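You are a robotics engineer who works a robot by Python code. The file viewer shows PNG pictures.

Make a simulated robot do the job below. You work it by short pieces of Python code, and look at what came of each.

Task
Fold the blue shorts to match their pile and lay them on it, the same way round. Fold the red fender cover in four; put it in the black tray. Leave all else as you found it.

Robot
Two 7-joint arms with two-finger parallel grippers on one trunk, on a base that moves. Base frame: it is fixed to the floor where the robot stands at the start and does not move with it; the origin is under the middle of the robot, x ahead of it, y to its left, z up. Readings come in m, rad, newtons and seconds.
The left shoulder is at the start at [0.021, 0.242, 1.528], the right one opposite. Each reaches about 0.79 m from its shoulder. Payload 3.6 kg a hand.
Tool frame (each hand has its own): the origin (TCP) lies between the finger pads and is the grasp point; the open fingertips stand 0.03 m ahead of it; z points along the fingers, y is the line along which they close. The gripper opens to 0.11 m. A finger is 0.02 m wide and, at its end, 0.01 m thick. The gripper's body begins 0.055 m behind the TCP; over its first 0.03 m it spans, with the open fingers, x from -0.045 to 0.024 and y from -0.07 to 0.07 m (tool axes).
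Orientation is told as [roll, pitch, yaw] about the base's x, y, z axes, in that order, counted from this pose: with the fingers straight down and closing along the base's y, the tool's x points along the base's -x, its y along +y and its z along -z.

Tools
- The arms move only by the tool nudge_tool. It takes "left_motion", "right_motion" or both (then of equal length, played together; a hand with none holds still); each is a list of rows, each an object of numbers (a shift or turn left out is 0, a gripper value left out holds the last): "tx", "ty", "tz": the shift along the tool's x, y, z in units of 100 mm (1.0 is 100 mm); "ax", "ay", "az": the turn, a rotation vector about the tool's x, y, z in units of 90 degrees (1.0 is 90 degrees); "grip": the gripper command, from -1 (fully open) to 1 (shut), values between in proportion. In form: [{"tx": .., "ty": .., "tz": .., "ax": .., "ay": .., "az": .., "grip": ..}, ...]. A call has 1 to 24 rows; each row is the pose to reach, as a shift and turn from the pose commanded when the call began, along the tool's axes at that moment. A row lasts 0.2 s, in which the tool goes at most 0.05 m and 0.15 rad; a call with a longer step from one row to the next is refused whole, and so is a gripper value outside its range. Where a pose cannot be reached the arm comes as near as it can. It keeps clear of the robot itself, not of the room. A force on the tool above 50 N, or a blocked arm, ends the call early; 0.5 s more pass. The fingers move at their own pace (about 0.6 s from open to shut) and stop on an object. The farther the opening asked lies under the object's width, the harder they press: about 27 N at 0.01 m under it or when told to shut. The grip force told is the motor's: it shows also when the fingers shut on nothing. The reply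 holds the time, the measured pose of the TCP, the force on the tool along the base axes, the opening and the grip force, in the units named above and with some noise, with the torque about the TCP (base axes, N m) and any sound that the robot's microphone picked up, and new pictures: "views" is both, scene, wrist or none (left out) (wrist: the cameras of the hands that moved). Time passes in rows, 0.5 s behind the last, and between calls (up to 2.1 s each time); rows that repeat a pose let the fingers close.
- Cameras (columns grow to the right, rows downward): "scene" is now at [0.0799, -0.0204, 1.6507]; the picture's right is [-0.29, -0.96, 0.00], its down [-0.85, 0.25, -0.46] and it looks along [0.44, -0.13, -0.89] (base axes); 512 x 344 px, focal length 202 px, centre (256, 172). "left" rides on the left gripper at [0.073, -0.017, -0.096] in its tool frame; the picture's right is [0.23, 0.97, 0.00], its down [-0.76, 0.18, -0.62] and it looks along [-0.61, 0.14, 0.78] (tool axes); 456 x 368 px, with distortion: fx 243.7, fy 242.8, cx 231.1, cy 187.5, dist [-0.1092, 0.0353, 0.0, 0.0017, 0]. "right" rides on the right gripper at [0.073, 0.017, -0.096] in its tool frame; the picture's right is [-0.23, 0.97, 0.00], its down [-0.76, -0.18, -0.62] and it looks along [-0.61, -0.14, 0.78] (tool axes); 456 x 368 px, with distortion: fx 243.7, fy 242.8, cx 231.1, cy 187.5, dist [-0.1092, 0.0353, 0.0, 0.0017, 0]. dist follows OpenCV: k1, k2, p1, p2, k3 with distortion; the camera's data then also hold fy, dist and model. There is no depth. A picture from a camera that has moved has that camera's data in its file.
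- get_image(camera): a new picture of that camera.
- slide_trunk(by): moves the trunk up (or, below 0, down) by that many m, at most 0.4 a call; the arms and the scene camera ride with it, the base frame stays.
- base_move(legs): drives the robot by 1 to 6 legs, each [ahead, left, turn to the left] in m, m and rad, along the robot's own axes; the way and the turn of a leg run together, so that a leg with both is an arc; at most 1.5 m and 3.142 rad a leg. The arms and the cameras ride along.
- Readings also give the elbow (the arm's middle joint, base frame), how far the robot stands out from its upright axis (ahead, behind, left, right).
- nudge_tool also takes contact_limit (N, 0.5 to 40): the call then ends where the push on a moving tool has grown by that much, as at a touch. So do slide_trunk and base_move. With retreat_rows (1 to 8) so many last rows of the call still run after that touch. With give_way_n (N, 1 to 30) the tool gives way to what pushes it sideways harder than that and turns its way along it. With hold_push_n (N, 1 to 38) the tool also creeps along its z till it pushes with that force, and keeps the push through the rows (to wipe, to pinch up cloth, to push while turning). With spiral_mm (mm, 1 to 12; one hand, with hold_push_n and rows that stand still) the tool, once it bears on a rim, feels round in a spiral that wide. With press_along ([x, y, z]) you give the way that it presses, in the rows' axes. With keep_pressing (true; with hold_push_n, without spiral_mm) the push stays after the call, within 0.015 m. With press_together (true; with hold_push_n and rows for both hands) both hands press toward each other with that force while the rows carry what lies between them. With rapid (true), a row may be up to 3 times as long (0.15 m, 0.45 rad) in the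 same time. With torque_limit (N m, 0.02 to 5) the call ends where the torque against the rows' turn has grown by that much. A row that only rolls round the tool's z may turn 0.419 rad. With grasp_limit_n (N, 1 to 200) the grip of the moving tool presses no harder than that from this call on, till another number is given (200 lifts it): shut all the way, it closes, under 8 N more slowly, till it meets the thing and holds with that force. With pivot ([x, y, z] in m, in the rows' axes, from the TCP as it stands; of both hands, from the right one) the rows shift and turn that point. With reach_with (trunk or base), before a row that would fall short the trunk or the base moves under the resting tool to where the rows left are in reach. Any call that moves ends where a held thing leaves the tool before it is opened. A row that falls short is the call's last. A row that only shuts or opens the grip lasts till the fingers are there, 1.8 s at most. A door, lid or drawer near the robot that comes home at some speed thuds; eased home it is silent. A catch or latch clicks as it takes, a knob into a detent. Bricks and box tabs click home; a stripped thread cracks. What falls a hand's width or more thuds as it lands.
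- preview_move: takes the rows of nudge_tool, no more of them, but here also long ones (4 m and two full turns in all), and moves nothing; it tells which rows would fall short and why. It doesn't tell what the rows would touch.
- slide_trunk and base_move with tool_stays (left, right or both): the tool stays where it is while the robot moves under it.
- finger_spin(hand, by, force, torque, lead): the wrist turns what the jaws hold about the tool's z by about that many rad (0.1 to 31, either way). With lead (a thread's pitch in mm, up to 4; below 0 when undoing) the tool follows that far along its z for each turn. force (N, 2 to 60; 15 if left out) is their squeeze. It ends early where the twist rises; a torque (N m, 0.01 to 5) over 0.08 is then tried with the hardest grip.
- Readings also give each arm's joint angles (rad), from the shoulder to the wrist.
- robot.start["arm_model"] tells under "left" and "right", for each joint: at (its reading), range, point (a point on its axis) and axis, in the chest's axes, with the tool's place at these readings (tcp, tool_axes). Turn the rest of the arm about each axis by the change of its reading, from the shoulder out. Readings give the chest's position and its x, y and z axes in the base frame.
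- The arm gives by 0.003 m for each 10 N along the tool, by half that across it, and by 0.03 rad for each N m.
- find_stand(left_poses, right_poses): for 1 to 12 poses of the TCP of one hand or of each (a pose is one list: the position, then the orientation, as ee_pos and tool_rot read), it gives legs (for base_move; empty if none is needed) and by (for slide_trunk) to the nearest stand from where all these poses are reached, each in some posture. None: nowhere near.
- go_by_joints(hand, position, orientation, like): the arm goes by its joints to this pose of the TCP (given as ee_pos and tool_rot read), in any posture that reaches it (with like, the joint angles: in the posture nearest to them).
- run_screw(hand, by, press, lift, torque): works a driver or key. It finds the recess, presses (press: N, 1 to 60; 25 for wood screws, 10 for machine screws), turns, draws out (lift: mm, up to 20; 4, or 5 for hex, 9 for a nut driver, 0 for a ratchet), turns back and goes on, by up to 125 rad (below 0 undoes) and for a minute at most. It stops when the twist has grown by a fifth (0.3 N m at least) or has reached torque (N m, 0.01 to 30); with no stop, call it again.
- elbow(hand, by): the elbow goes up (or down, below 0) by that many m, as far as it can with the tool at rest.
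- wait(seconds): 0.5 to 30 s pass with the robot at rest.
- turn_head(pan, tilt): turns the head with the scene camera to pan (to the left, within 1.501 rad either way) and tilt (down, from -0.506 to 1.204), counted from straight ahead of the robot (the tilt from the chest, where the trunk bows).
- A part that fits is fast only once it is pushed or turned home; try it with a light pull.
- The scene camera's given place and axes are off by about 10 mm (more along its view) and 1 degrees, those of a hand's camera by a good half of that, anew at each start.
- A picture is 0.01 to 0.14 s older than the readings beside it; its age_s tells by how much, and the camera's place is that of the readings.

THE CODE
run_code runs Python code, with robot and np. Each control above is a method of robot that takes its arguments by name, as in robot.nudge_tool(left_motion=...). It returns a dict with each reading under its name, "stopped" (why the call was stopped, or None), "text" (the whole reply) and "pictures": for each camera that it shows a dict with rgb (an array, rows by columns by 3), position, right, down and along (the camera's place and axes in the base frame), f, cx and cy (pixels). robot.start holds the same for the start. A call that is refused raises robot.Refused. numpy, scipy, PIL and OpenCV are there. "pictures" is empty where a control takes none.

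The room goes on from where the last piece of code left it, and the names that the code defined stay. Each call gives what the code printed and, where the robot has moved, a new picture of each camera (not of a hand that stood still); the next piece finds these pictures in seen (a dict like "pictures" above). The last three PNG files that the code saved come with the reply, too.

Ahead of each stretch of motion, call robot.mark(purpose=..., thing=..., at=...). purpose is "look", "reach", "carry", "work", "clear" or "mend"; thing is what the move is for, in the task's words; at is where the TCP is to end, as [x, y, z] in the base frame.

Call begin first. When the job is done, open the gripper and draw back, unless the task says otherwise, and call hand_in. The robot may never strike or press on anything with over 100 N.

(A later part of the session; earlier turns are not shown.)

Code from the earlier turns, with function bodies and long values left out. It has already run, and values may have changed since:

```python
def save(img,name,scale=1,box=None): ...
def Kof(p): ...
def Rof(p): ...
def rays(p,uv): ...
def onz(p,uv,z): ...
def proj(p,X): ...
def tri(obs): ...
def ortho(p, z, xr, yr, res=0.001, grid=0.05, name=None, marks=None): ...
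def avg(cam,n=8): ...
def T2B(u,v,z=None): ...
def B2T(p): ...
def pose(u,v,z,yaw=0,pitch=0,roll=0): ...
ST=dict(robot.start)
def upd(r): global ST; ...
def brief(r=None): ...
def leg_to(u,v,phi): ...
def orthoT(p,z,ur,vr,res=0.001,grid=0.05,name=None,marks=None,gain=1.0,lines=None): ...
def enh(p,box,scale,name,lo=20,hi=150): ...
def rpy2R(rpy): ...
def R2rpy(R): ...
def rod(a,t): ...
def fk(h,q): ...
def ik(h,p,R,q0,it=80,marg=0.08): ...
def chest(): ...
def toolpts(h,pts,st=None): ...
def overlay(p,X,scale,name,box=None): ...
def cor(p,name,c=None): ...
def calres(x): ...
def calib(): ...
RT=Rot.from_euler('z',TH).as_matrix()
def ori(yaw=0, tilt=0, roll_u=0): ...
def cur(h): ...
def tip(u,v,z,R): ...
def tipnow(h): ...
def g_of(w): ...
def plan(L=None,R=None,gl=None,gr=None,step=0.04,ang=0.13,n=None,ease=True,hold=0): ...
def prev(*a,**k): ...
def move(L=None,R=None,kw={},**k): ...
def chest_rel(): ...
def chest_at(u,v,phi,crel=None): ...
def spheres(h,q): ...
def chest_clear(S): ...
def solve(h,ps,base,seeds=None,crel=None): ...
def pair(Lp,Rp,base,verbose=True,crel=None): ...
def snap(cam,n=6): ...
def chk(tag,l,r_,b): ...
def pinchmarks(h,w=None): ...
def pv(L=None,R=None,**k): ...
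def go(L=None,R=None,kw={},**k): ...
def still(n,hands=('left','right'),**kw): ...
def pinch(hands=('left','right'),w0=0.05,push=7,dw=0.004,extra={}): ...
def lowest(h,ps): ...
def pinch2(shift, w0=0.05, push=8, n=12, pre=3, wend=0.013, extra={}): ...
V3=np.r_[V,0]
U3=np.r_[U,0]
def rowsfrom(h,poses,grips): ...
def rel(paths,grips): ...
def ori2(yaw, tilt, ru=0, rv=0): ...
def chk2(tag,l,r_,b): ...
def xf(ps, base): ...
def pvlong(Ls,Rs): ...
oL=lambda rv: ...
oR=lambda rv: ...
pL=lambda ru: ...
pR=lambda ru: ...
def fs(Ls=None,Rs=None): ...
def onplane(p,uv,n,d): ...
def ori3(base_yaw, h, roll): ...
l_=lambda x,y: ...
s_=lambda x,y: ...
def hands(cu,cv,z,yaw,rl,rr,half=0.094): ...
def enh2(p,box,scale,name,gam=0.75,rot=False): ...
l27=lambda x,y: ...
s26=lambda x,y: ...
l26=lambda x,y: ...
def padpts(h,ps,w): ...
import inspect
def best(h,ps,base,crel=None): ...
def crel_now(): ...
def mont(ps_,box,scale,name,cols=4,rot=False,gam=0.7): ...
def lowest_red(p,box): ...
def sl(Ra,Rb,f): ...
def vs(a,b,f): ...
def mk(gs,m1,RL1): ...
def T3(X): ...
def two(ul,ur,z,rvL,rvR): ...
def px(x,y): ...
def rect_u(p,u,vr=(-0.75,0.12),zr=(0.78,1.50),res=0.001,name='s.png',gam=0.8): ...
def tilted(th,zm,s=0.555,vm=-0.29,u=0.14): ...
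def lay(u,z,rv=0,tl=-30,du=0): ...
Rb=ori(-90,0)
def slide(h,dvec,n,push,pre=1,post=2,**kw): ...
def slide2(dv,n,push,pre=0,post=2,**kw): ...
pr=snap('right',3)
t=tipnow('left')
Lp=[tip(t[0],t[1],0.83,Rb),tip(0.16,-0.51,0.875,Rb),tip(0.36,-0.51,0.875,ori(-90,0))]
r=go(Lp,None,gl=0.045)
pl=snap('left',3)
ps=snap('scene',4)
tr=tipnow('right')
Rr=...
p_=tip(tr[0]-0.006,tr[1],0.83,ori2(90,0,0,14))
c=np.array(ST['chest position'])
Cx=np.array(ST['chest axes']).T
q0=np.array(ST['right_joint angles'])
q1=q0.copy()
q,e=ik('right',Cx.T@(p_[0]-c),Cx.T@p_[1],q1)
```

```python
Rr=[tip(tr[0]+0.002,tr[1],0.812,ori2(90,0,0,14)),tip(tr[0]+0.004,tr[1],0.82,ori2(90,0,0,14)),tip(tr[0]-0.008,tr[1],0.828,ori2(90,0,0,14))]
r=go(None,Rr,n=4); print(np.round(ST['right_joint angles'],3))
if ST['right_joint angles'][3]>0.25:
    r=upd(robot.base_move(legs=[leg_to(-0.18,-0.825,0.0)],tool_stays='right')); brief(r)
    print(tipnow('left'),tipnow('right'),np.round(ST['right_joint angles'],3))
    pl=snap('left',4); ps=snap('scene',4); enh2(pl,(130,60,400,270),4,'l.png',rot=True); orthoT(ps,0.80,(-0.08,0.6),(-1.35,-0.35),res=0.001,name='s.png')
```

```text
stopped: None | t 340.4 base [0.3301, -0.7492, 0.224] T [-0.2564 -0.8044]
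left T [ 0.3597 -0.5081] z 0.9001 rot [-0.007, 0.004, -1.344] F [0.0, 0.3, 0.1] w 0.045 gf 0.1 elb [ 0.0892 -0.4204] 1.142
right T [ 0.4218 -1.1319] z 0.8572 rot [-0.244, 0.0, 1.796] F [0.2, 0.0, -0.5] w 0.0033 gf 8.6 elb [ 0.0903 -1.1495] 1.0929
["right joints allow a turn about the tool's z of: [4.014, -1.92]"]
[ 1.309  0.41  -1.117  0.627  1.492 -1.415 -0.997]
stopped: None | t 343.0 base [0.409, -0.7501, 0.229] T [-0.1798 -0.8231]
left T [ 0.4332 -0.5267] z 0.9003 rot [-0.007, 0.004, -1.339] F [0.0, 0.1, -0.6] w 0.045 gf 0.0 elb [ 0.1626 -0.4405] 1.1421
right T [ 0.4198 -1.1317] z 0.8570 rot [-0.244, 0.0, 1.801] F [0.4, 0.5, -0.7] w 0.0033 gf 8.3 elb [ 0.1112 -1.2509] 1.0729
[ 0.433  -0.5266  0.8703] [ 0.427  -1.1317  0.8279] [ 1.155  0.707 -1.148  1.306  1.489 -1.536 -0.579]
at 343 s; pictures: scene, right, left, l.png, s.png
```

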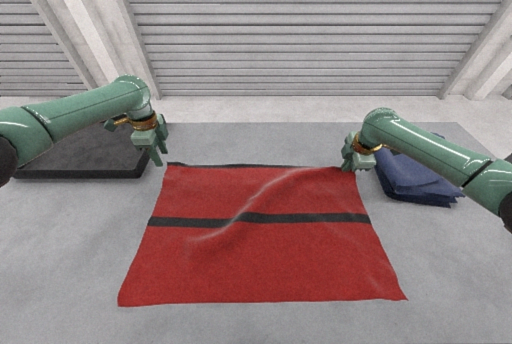

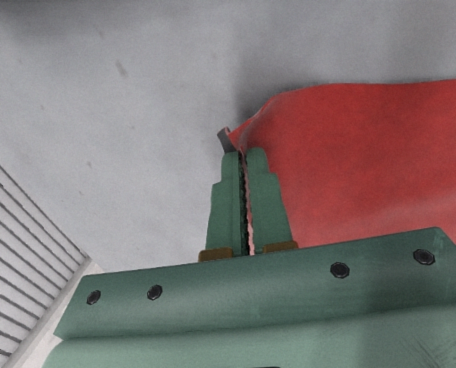

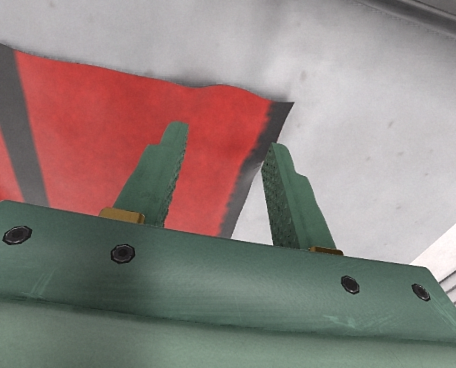

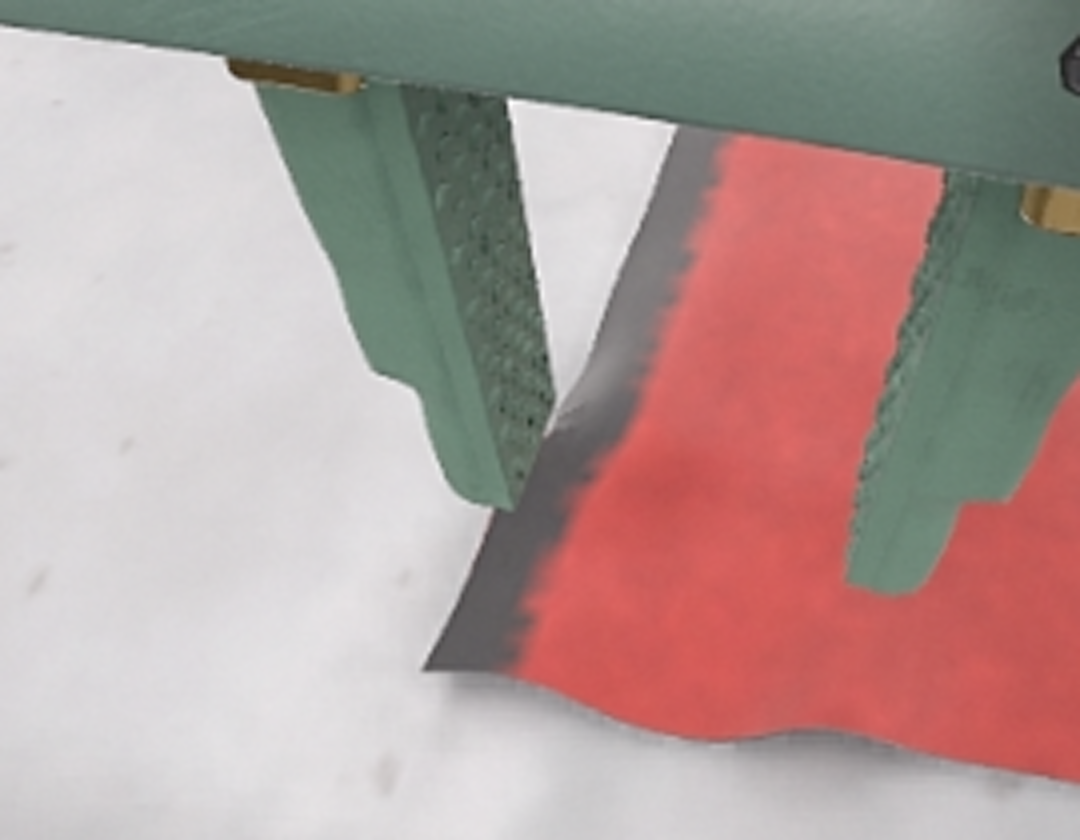

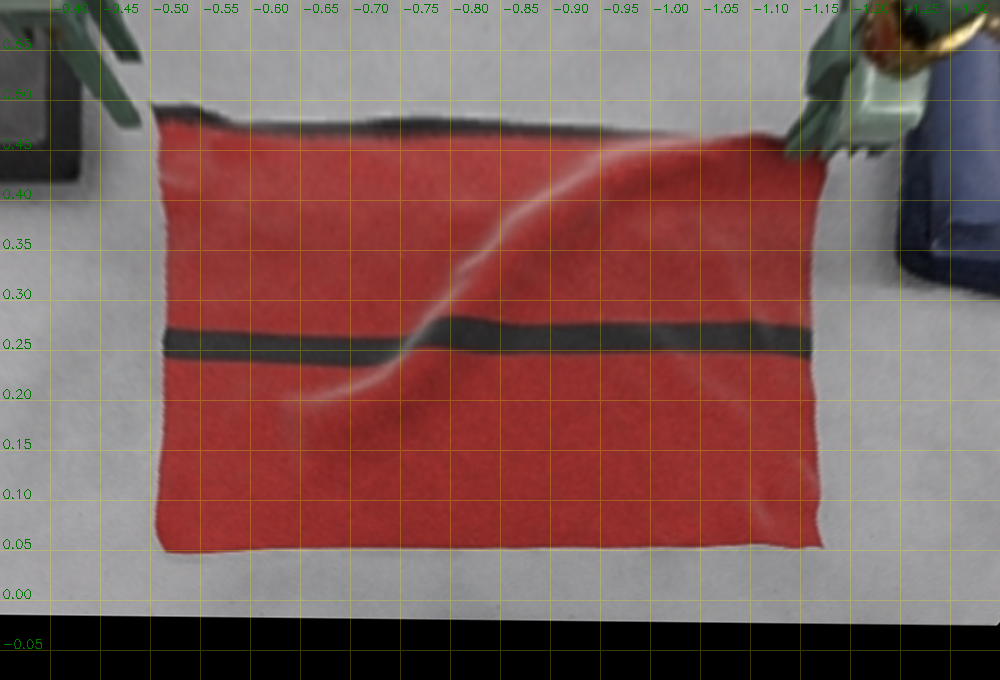

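```python
enh2(ps,(155,150,215,185),16,'s.png')
def pxl(x,y): return (400-x/4-0.5,270-y/4-0.5)
for z in (0.801,0.806,0.811,0.816):
    P=onz(pl,[pxl(423,671),pxl(492,512),pxl(590,360),pxl(678,128),pxl(700,742)],z); print(z,np.round(B2T(P),4).tolist(),np.round((proj(ps,P[0])+0.5-[155,150])*16))
```

```text
0.801 [[0.4806, -0.5113], [0.4795, -0.5482], [0.4707, -0.5935], [0.4704, -0.6842], [0.4245, -0.5113]] [219. 236.]
0.806 [[0.479, -0.5099], [0.4779, -0.5459], [0.4694, -0.5899], [0.4691, -0.6783], [0.4244, -0.5099]] [204. 226.]
0.811 [[0.4774, -0.5085], [0.4763, -0.5436], [0.468, -0.5864], [0.4677, -0.6724], [0.4242, -0.5086]] [188. 216.]
0.816 [[0.4758, -0.5072], [0.4747, -0.5412], [0.4667, -0.5829], [0.4664, -0.6664], [0.4241, -0.5072]] [172. 206.]
at 343 s; pictures: s.png
```

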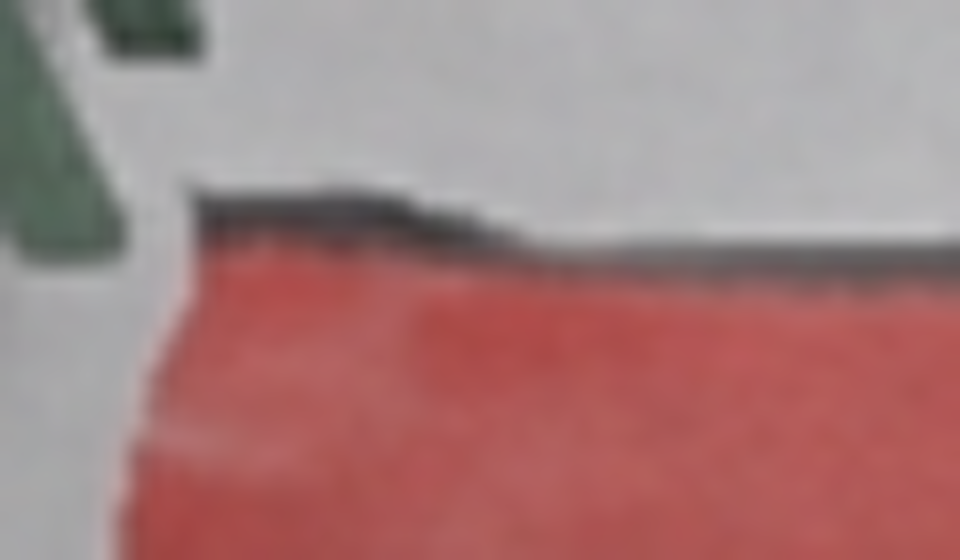

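```python
Ra=ori(-90,0)
r=go([tip(0.462,-0.531,0.845,Ra),tip(0.4645,-0.531,0.811,Ra)],None,gl=0.036,step=0.03)
r=move([tip(0.4645,-0.531,0.795,Ra)],None,n=4,ease=False,kw=dict(contact_limit=3))
print(tipnow('left'))
pl=snap('left',3); enh2(pl,(150,70,330,250),5,'l.png',rot=True)
```

```text
stopped: None | t 344.1 base [0.409, -0.7501, 0.229] T [-0.1798 -0.8231]
left T [ 0.4639 -0.531 ] z 0.8407 rot [-0.002, 0.002, -1.34] F [-0.3, 0.9, -0.2] w 0.036 gf 0.0 elb [ 0.1851 -0.5256] 1.109
right T [ 0.4198 -1.1319] z 0.8568 rot [-0.244, 0.0, 1.801] F [0.4, 0.1, -0.7] w 0.0033 gf 8.8 elb [ 0.1112 -1.2509] 1.0729
["left joints allow a turn about the tool's z of: [1.92, -4.189]"]
stopped: stopped in row 4 (left hand): the force on the tool changed by as much as was asked; the commanded pose now lies on the row's line, as far along as the tool got | t 345.5 base [0.409, -0.7501, 0.229] T [-0.1798 -0.8231]
left T [ 0.4649 -0.5304] z 0.8305 rot [-0.001, -0.005, -1.347] F [0.1, 0.7, 1.6] w 0.036 gf 0.0 elb [ 0.1883 -0.5513] 1.1049
right T [ 0.4197 -1.1317] z 0.8571 rot [-0.244, 0.0, 1.801] F [0.4, 0.4, -0.5] w 0.0033 gf 8.5 elb [ 0.1116 -1.252 ] 1.0719
["left joints allow a turn about the tool's z of: [1.92, -4.189]", "stopped in row 4 (left hand): the force on the tool changed by as much as was asked; the commanded pose now lies on the row's line, as far along as the tool got"]
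[ 0.4648 -0.5305  0.8005]
at 345 s; pictures: scene, left, l.png
```

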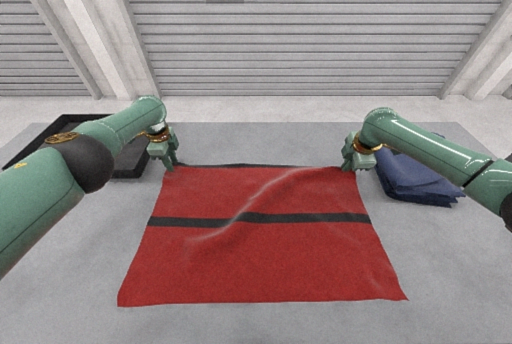

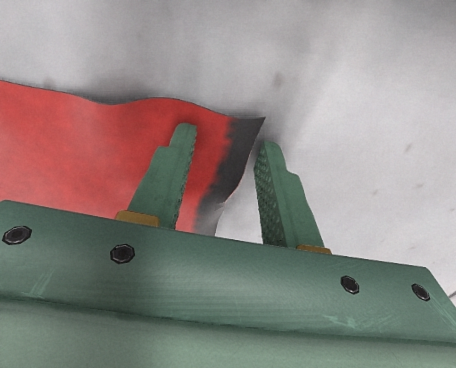

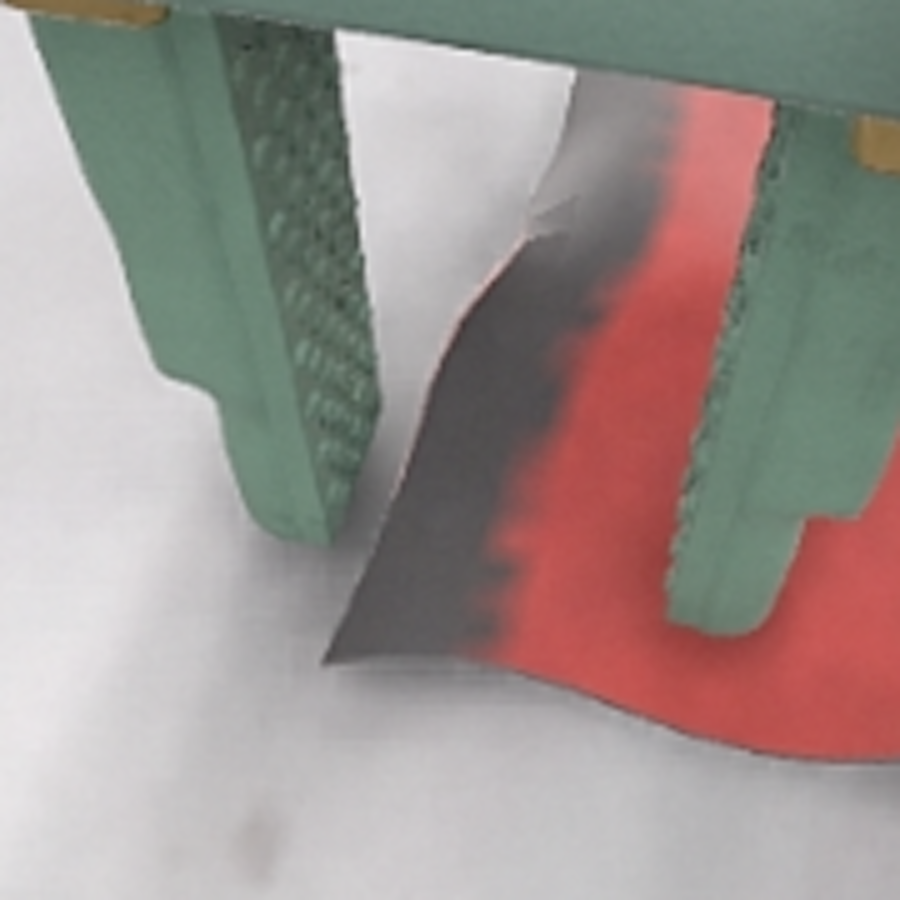

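```python
r=pinch2({'left':-0.0115*U3},w0=0.036,push=5,n=6,pre=1)
pl=snap('left',3); enh2(pl,(150,70,330,250),5,'l.png',rot=True); print(tipnow('left'))
```

```text
stopped: None | t 348.3 base [0.409, -0.7501, 0.229] T [-0.1798 -0.8231]
left T [ 0.454  -0.5316] z 0.8312 rot [0.004, 0.0, -1.348] F [0.9, 0.2, 3.6] w 0.0018 gf 27.5 elb [ 0.1777 -0.4984] 1.1061
right T [ 0.4195 -1.1319] z 0.8569 rot [-0.244, 0.0, 1.801] F [0.4, 0.2, -0.6] w 0.0033 gf 8.6 elb [ 0.1116 -1.252 ] 1.0719
[ 0.4541 -0.5316  0.8012]
at 348 s; pictures: scene, left, l.png
```

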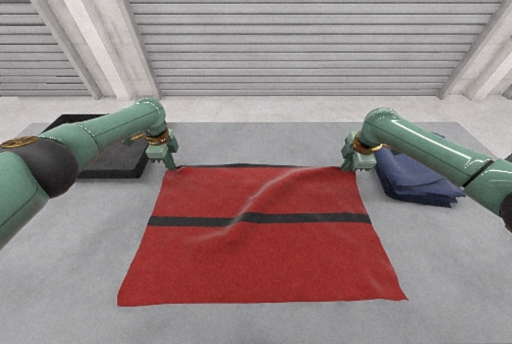

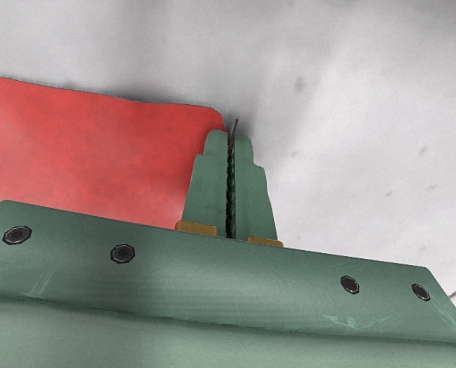

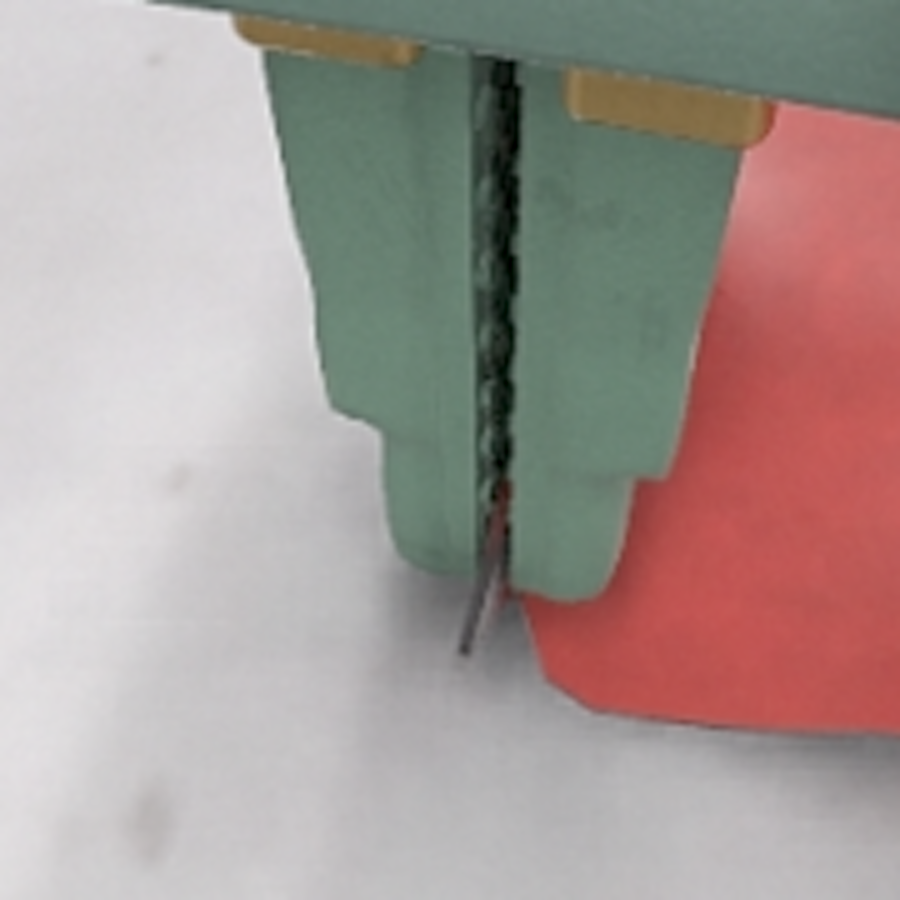

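```python
cr=crel_now()
for ub in (-0.30,-0.33):
  for th in (45,55):
    pair(tip(0.078,-0.529,0.818,ori2(-90,0,0,th)),tip(0.088,-1.142,0.818,ori2(90,0,0,th)),(ub,-0.83,0),crel=cr)
L=[tip(0.447,-0.531,0.825,ori2(-90,0,0,2)),tip(0.405,-0.53,0.885,ori2(-90,0,0,8)),tip(0.33,-0.529,0.94,ori2(-90,0,0,18))]
Rr=[tip(0.424,-1.133,0.835,ori2(90,0,0,14)),tip(0.39,-1.138,0.882,ori2(90,0,0,15)),tip(0.322,-1.142,0.93,ori2(90,0,0,18))]
print(pv(L,Rr,step=0.03))
```

```text
(-0.3, -0.83, 0) score 0.42 arms 0.521 | L cc 0.153 jm 0.13 tz 0.13 [ 0.4  1.3 -1.2  2.4  0.1 -1.2  0.4] | R cc 0.160 jm 0.15 tz 0.13 [ 0.5  1.3 -1.2  2.4  0.2 -1.2  0.3]
(-0.3, -0.83, 0) score 0.57 arms 0.521 | L cc 0.142 jm 0.17 tz 0.10 [ 0.5  1.3 -1.4  2.3 -0.2 -1.3  0.6] | R cc 0.150 jm 0.19 tz 0.10 [ 0.5  1.3 -1.4  2.3 -0.2 -1.2  0.6]
(-0.33, -0.83, 0) score 0.64 arms 0.521 | L cc 0.170 jm 0.19 tz 0.13 [ 0.5  1.3 -1.2  2.3  0.2 -1.2  0.3] | R cc 0.178 jm 0.22 tz 0.13 [ 0.5  1.3 -1.2  2.3  0.3 -1.2  0.2]
(-0.33, -0.83, 0) score 0.76 arms 0.521 | L cc 0.158 jm 0.23 tz 0.10 [ 0.5  1.3 -1.4  2.3 -0.1 -1.2  0.5] | R cc 0.166 jm 0.25 tz 0.10 [ 0.5  1.3 -1.4  2.3 -0.1 -1.2  0.5]
every row is in reach
at 348 s; pictures: scene
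```

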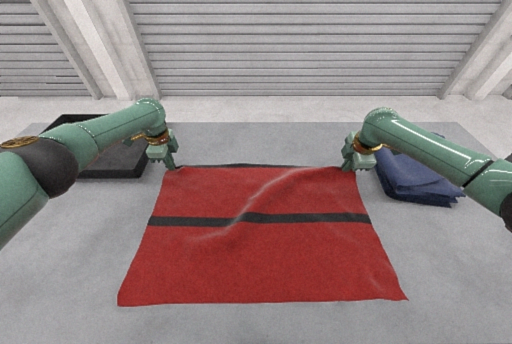

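```python
robot.mark(purpose='work',thing='red fender cover',at=[float(x) for x in T2B(0.06,-0.53,0.835)])
L=[tip(0.449,-0.531,0.823,ori2(-90,0,0,2)),tip(0.42,-0.53,0.88,ori2(-90,0,0,8)),tip(0.36,-0.529,0.94,ori2(-90,0,0,18))]
Rr=[tip(0.425,-1.133,0.834,ori2(90,0,0,14)),tip(0.403,-1.138,0.877,ori2(90,0,0,15)),tip(0.352,-1.142,0.928,ori2(90,0,0,18))]
r=go(L,Rr,step=0.028)
if r and not r['stopped'] and ST['right_gripper_width']>0.002:
    r=upd(robot.base_move(legs=[leg_to(-0.34,-0.823,0.005)])); brief(r)
print(tipnow('left'),tipnow('right'))
ps=snap('scene',4); pl=snap('left',3); pr=snap('right',3); orthoT(ps,0.80,(-0.08,0.6),(-1.35,-0.35),res=0.001,name='s.png')
```

```text
stopped: None | t 350.4 base [0.409, -0.7501, 0.229] T [-0.1798 -0.8231]
left T [ 0.3499 -0.5286] z 0.9669 rot [0.311, -0.005, -1.341] F [0.2, 0.0, 0.1] w 0.0018 gf 27.1 elb [ 0.0772 -0.3347] 1.1779
right T [ 0.3424 -1.1412] z 0.9565 rot [-0.316, 0.002, 1.8] F [0.5, 1.2, -0.7] w 0.0033 gf 8.2 elb [ 0.0568 -1.3213] 1.1188
["left joints allow a turn about the tool's z of: [2.618, -3.142]", "right joints allow a turn about the tool's z of: [3.142, -2.618]"]
stopped: None | t 352.2 base [0.2549, -0.7906, 0.224] T [-0.3391 -0.8278]
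left T [ 0.1919 -0.5286] z 0.9674 rot [0.314, -0.005, -1.342] F [0.1, -0.2, 0.7] w 0.0018 gf 26.9 elb [-0.08   -0.3351] 1.1769
right T [ 0.1834 -1.1416] z 0.9571 rot [-0.316, 0.0, 1.798] F [0.3, 1.0, -0.8] w 0.0033 gf 8.2 elb [-0.1012 -1.3208] 1.119
[ 0.2012 -0.5288  0.9389] [ 0.1928 -1.1416  0.9286]
at 353 s; pictures: scene, right, left, s.png
```

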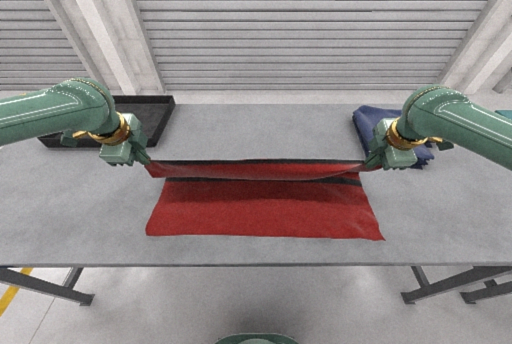

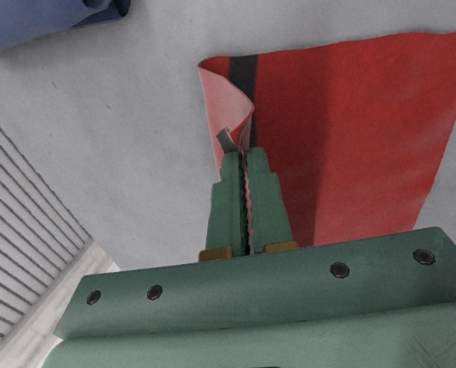

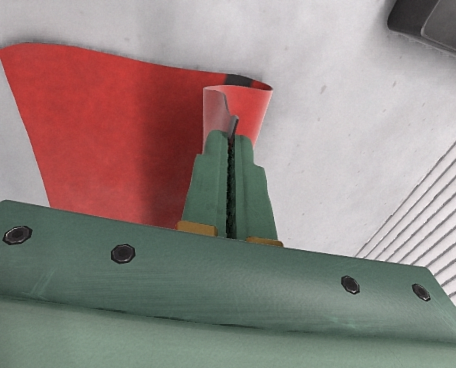

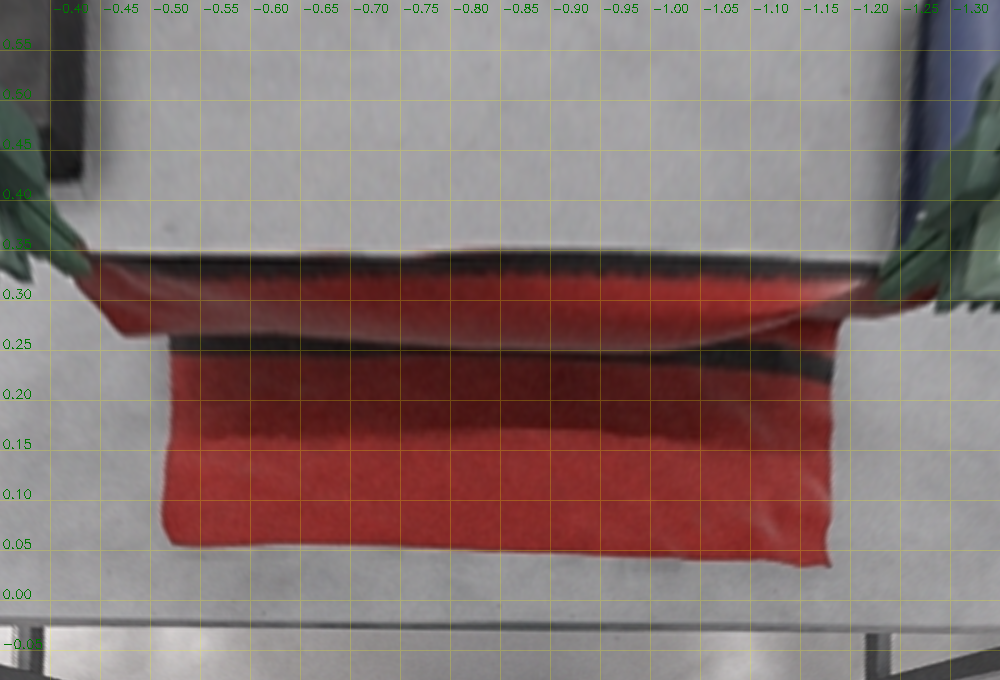

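```python
print('L',np.round(B2T(onz(pl,[(1,50),(12,90),(48,203),(30,42),(100,53),(200,70)],0.801)),4).tolist())
print('R',np.round(B2T(onz(pr,[(455,33),(455,90),(415,228),(400,35),(330,43),(260,54)],0.801)),4).tolist())
print('tray/pile',np.round(B2T(onz(pr,[(125,22),(128,8)],0.80)),3))
```

```text
L [[0.0494, -0.5299], [0.0479, -0.5616], [0.0478, -0.7006], [0.0704, -0.5206], [0.1218, -0.5216], [0.2118, -0.5244]]
R [[0.0566, -1.1717], [0.0446, -1.1278], [0.0382, -0.9522], [0.0926, -1.1765], [0.1452, -1.1783], [0.207, -1.1785]]
tray/pile [[ 0.342 -1.236]
 [ 0.332 -1.246]]
at 353 s; pictures: none, as the robot has not moved
```

```python
L=[tip(0.145,-0.535,0.917,ori2(-90,0,0,32)),tip(0.10,-0.541,0.865,ori2(-90,0,0,46)),tip(0.079,-0.543,0.818,ori2(-90,0,0,54))]
Rr=[tip(0.14,-1.147,0.91,ori2(90,0,0,32)),tip(0.097,-1.151,0.862,ori2(90,0,0,46)),tip(0.077,-1.152,0.818,ori2(90,0,0,54))]
print(lowest('left',L[-1]))
r=go(L,Rr,step=0.024)
print(tipnow('left'),tipnow('right'))
ps=snap('scene',4); pl=snap('left',3); pr=snap('right',3); orthoT(ps,0.803,(-0.08,0.4),(-1.35,-0.35),res=0.001,name='s.png')
enh2(pl,(60,0,400,270),3,'l.png',rot=True); enh2(pr,(60,0,400,270),3,'r.png',rot=True)
```

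```text
(np.float64(0.811), np.float64(0.854))
stopped: None | t 355.7 base [0.2549, -0.7906, 0.224] T [-0.3391 -0.8278]
left T [ 0.0552 -0.5428] z 0.8350 rot [0.941, -0.002, -1.34] F [0.3, 1.4, 3.1] w 0.0018 gf 26.4 elb [-0.1694 -0.3051] 1.0961
right T [ 0.0529 -1.1519] z 0.8357 rot [-0.942, 0.004, 1.803] F [1.6, 0.7, -1.1] w 0.0033 gf 8.5 elb [-0.2301 -1.3625] 1.0989
["left joints allow a turn about the tool's z of: [4.014, -4.538]", "right joints allow a turn about the tool's z of: [4.538, -3.665]"]
[ 0.0794 -0.5428  0.8173] [ 0.0772 -1.1519  0.8181]
at 356 s; pictures: scene, right, left, s.png, l.png, r.png
```

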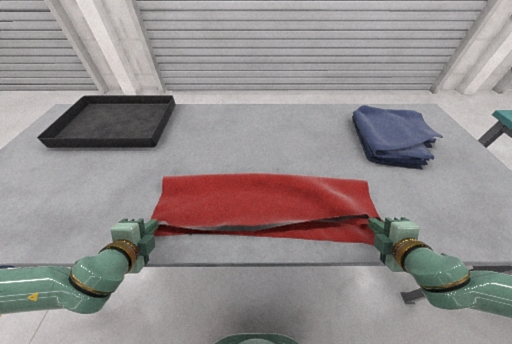

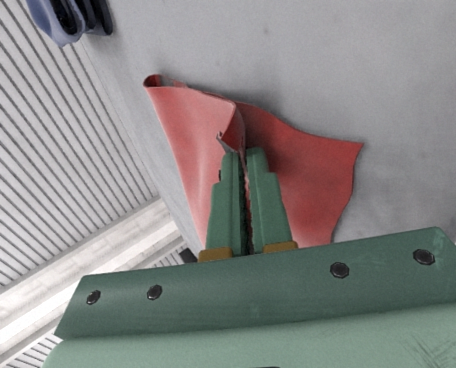

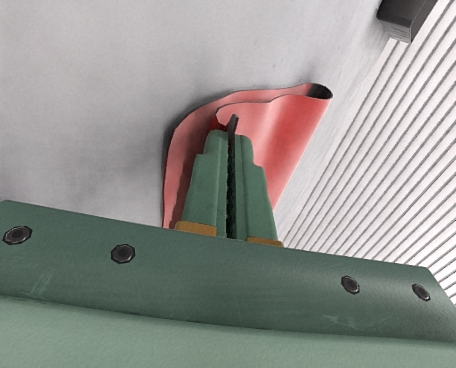

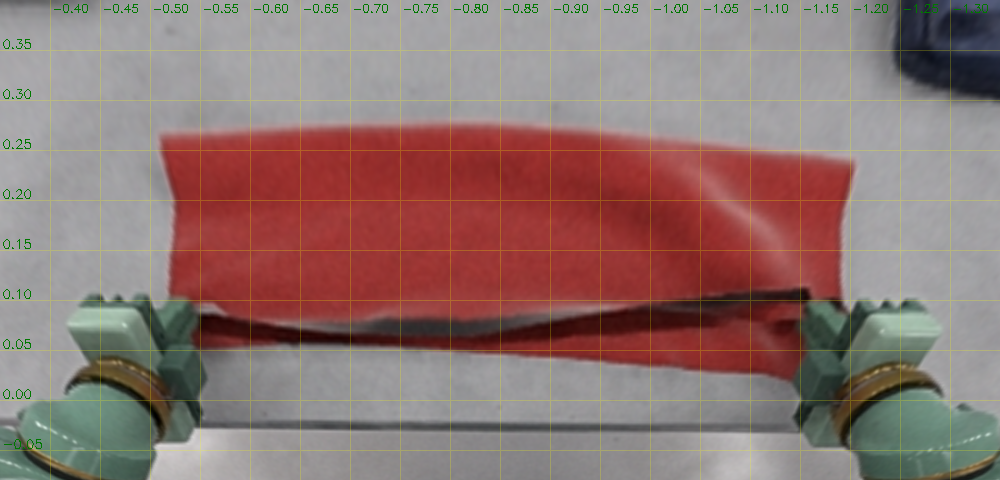

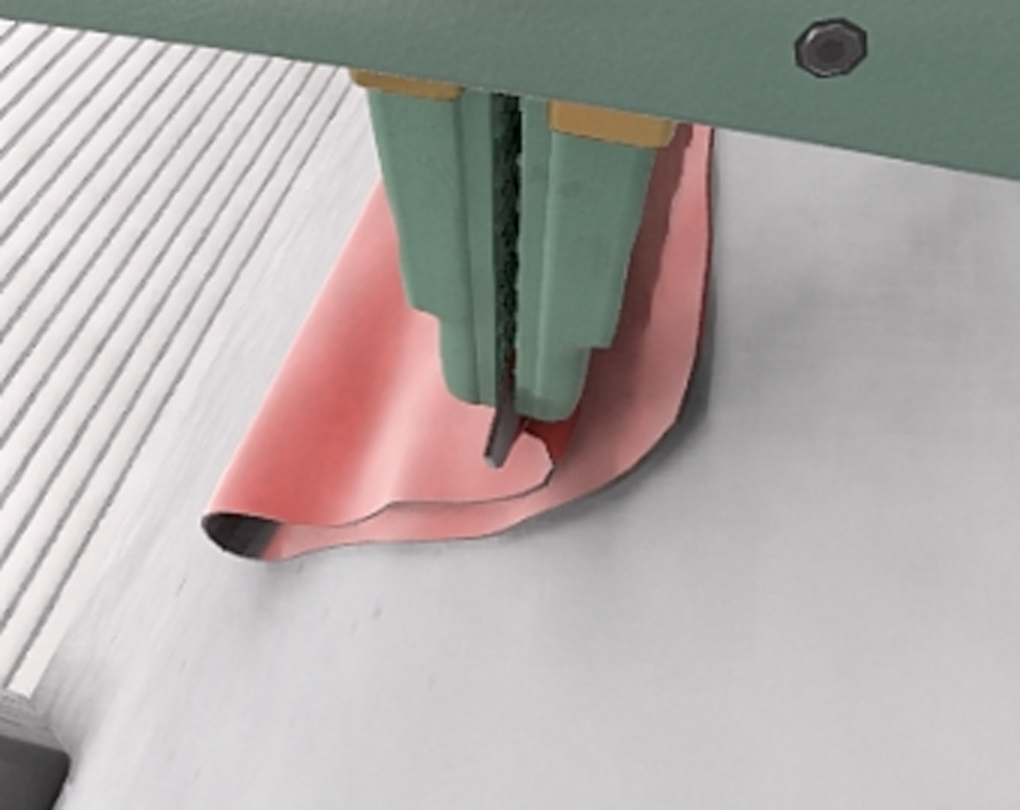

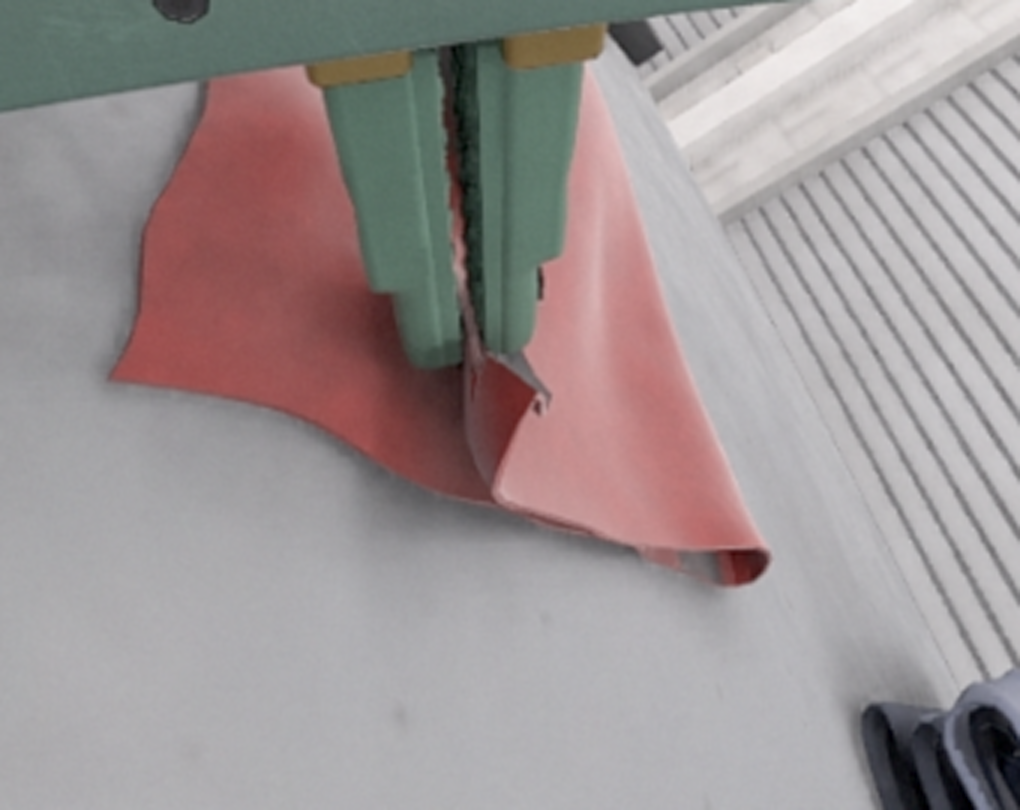

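```python
def pxr(x,y,s=3,b=(400,270)): return (b[0]-x/s-0.5,b[1]-y/s-0.5)
print('R',np.round(B2T(onz(pr,[pxr(108,378),pxr(142,245),pxr(208,85),pxr(270,407),pxr(430,492),pxr(735,585)],0.802)),4).tolist())
print('L',np.round(B2T(onz(pl,[pxr(678,420),pxr(712,200),pxr(620,478),pxr(480,538),pxr(270,560)],0.803)),4).tolist())
# corner tab of A in the grip plane
p_,R_=cur('left'); n=R_[:,1]
X=onplane(pl,[pxr(490,458)],n,p_@n)[0]; print('A tab',X)
ray=rays(pl,[pxr(490,458)])[0]; o=np.array(pl['position'])
for t in (0.10,0.11,0.12,0.13): print(np.round(R_.T@(o+t*ray-p_),4))
```

```text
R [[0.0136, -1.1774], [0.0165, -1.1529], [0.0266, -1.1044], [0.0409, -1.174], [0.0785, -1.1818], [0.2404, -1.1911]]
L [[0.0489, -0.5302], [0.0458, -0.5768], [0.0605, -0.5226], [0.099, -0.5168], [0.2281, -0.5221]]
A tab [ 0.0827 -0.5254  0.8148]
[ 0.0308 -0.0037  0.0009]
[ 0.027  -0.0027  0.0101]
[ 0.0233 -0.0017  0.0193]
[ 0.0196 -0.0006  0.0285]
at 356 s; pictures: none, as the robot has not moved
```

```python
RL_=ori2(-90,0,0,54); RR_=ori2(90,0,0,54); zl=RT.T@RL_[:,2]
a=np.array([0.072,-0.541,0.817]); b=np.array([0.054,-1.152,0.817])
r=go([tip(*a,RL_)],[tip(*b,RR_)],n=3,ease=False)
robot.mark(purpose='clear',thing='red fender cover',at=[float(x) for x in T2B(0.0,-0.54,0.88)])
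offs=[0,0,0.008,0.022,0.04,0.06]; ws=[0.008,0.014,0.014,0.014,0.016,0.02]
r=rel({'left':[tip(*(a-zl*o_+[0,0,0.002 if i else 0]),RL_) for i,o_ in enumerate(offs)],'right':[tip(*(b-zl*o_+[0,0,0.002 if i else 0]),RR_) for i,o_ in enumerate(offs)]},ws)
ps=snap('scene',4); pl=snap('left',3); pr=snap('right',3); orthoT(ps,0.803,(-0.08,0.4),(-1.35,-0.35),res=0.001,name='s.png')
enh2(pl,(60,0,400,270),3,'l.png',rot=True); enh2(pr,(60,0,400,270),3,'r.png',rot=True)
```

```text
stopped: None | t 357.4 base [0.2549, -0.7906, 0.224] T [-0.3391 -0.8278]
left T [ 0.0475 -0.5411] z 0.8349 rot [0.939, -0.002, -1.34] F [0.1, 1.0, 2.7] w 0.0018 gf 27.0 elb [-0.174  -0.3029] 1.097
right T [ 0.0303 -1.1514] z 0.8345 rot [-0.941, -0.004, 1.794] F [1.6, 1.0, -1.2] w 0.0033 gf 8.3 elb [-0.2382 -1.3659] 1.1039
["left joints allow a turn about the tool's z of: [4.014, -4.538]", "right joints allow a turn about the tool's z of: [4.712, -3.665]"]
stopped: None | t 359.4 base [0.2549, -0.7906, 0.224] T [-0.3391 -0.8278]
left T [-0.0012 -0.541 ] z 0.8724 rot [0.944, 0.005, -1.351] F [0.2, 1.7, 1.5] w 0.0204 gf 0.0 elb [-0.2049 -0.2886] 1.117
right T [-0.019  -1.1523] z 0.8724 rot [-0.939, -0.004, 1.805] F [1.3, 0.3, -1.6] w 0.0201 gf 0.0 elb [-0.2551 -1.3774] 1.149
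at 359 s; pictures: scene, right, left, s.png, l.png, r.png
```

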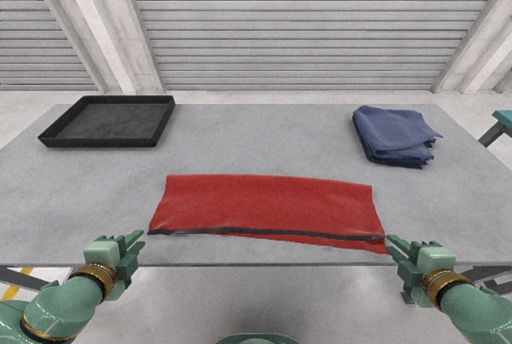

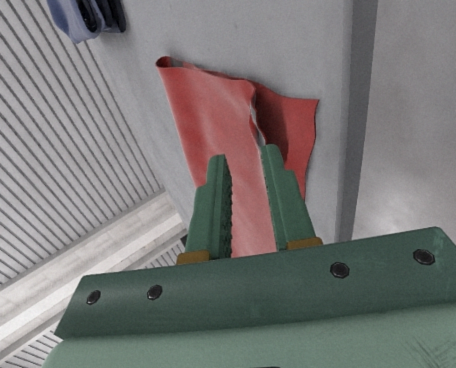

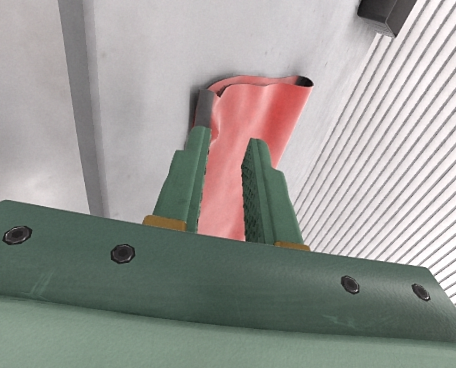

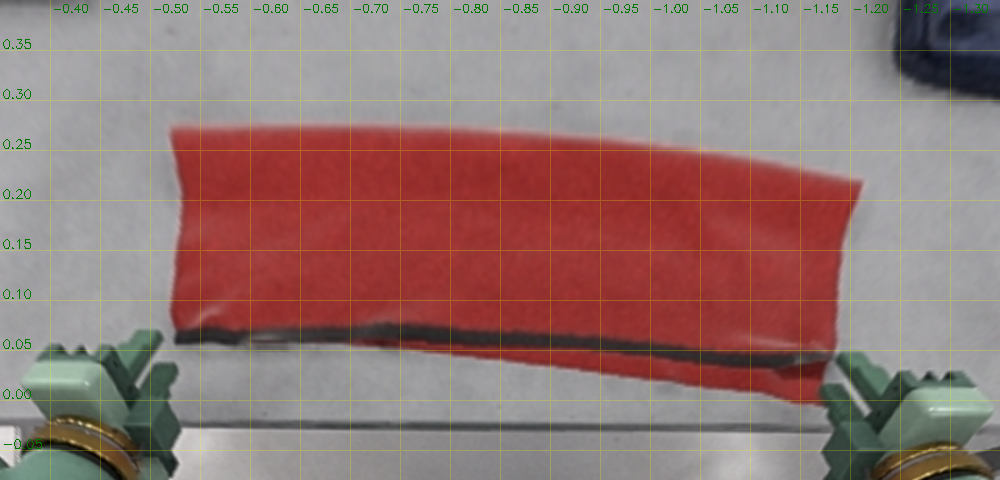

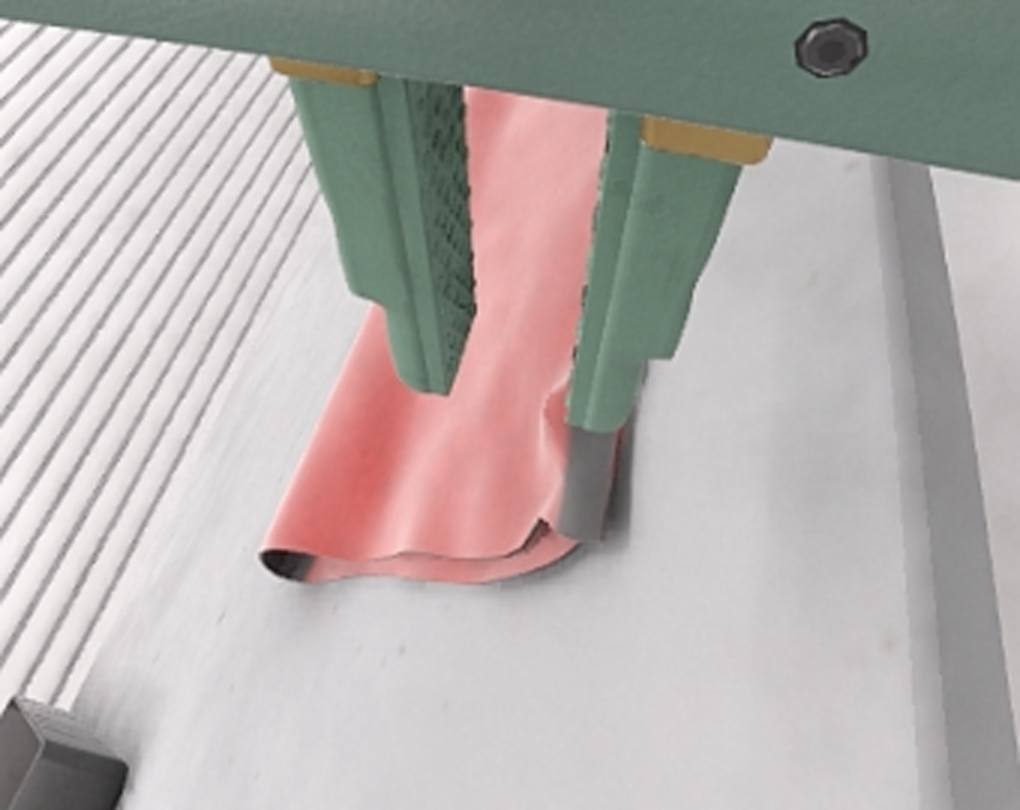

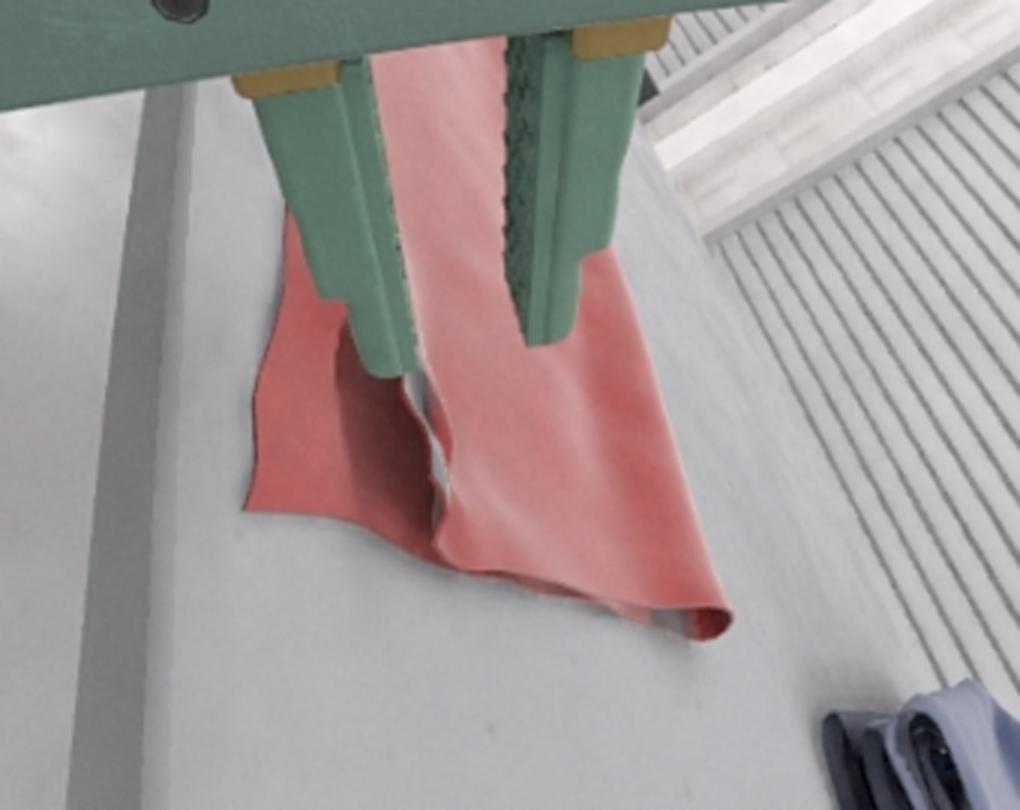

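```python
enh2(ps,(340,215,410,265),14,'s.png'); enh2(pr,(220,60,330,170),9,'r.png',rot=True)
print(T3(np.array(pr['position'])))
```

```text
[-0.1014 -1.2333  0.9214]
at 359 s; pictures: s.png, r.png
```

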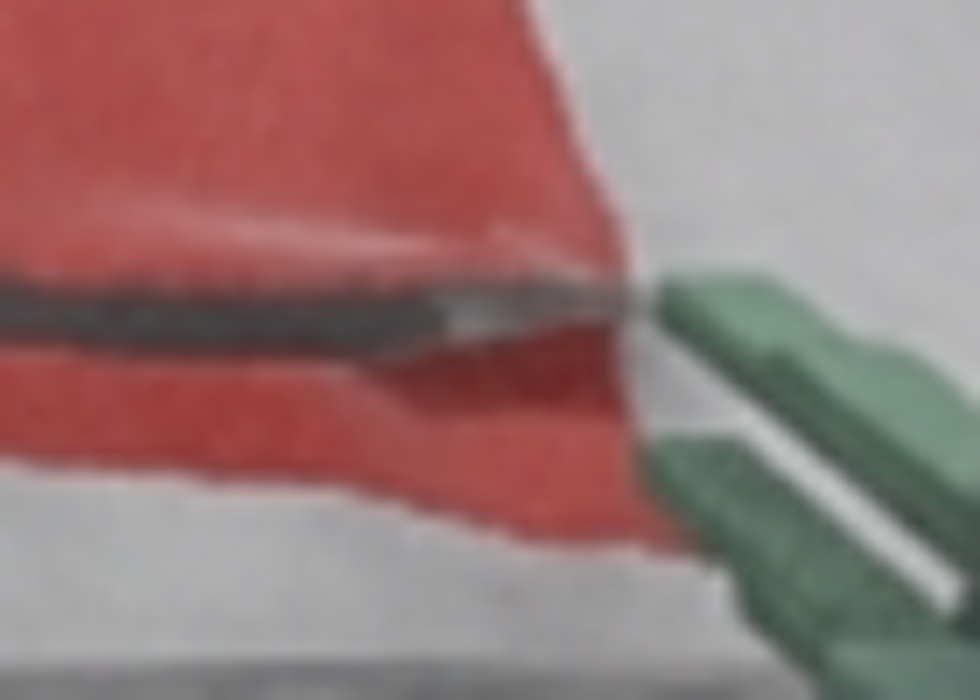

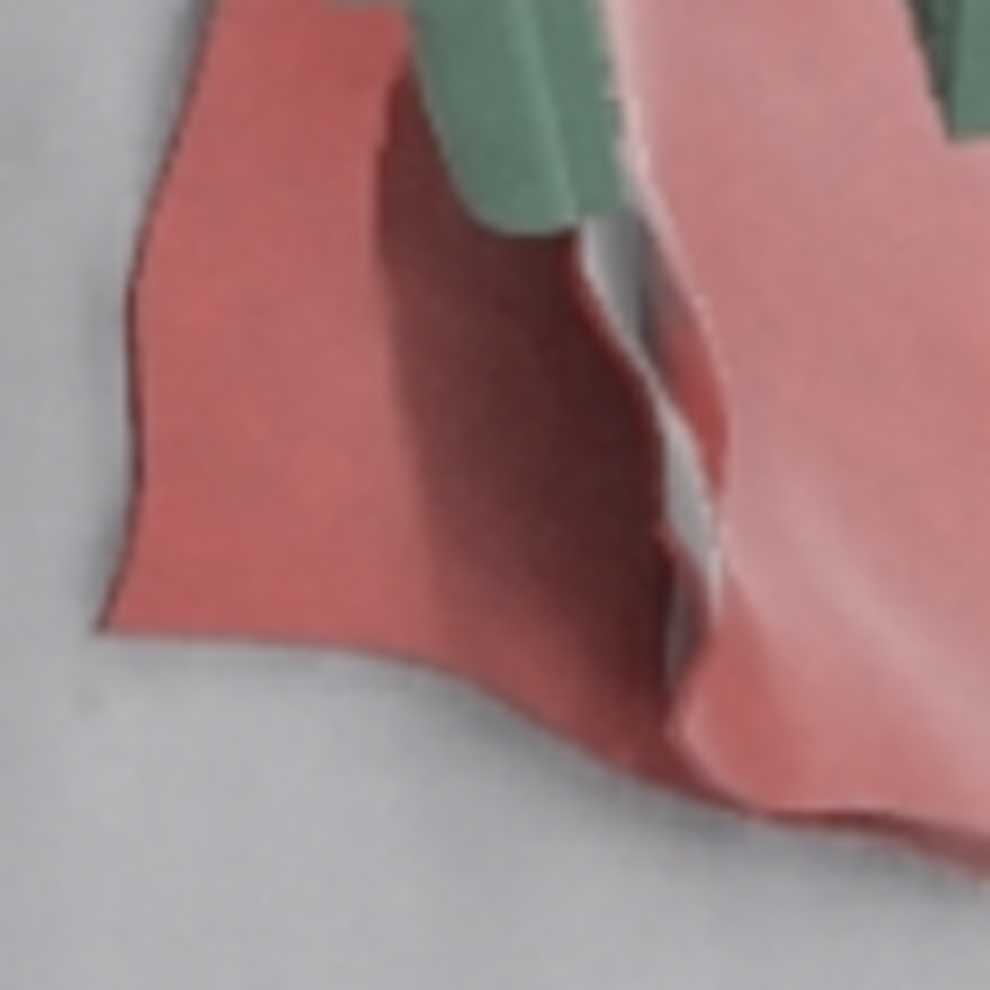

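```python
for nm,a_,b_ in [('tip',(650,308),(662,530)),('edge',(450,340),(580,260)),('edge2',(540,322),(650,400))]:
    X,e=tri([(ps,(340+a_[0]/14-0.5,215+a_[1]/14-0.5)),(pr,(330-b_[0]/9-0.5,170-b_[1]/9-0.5))]); print(nm,np.round(T3(X),4),e)
print('C',np.round(B2T(onz(pr,[(330-97/9-.5,170-632/9-.5),(330-130/9-.5,170-300/9-.5)],0.802)),4), np.round(B2T(onz(ps,[(340+700/14-.5,215+558/14-.5),(340+100/14-.5,215+465/14-.5)],0.802)),4))
print(tipnow('right'))
```

```text
tip [ 0.0313 -1.1692  0.8236] [array([-0.4,  0.8]), array([-3.3, -1.1])]
edge [ 0.0333 -1.1381  0.8139] [array([ 0.2, -0.6]), array([2. , 0.7])]
edge2 [ 0.0343 -1.1536  0.8184] [array([ 0.2, -0.4]), array([1.6, 0.5])]
C [[-0.0076 -1.1743]
 [-0.004  -1.1477]] [[-0.0055 -1.1743]
 [ 0.013  -1.0679]]
[ 0.0052 -1.1521  0.8547]
at 359 s; pictures: none, as the robot has not moved
```

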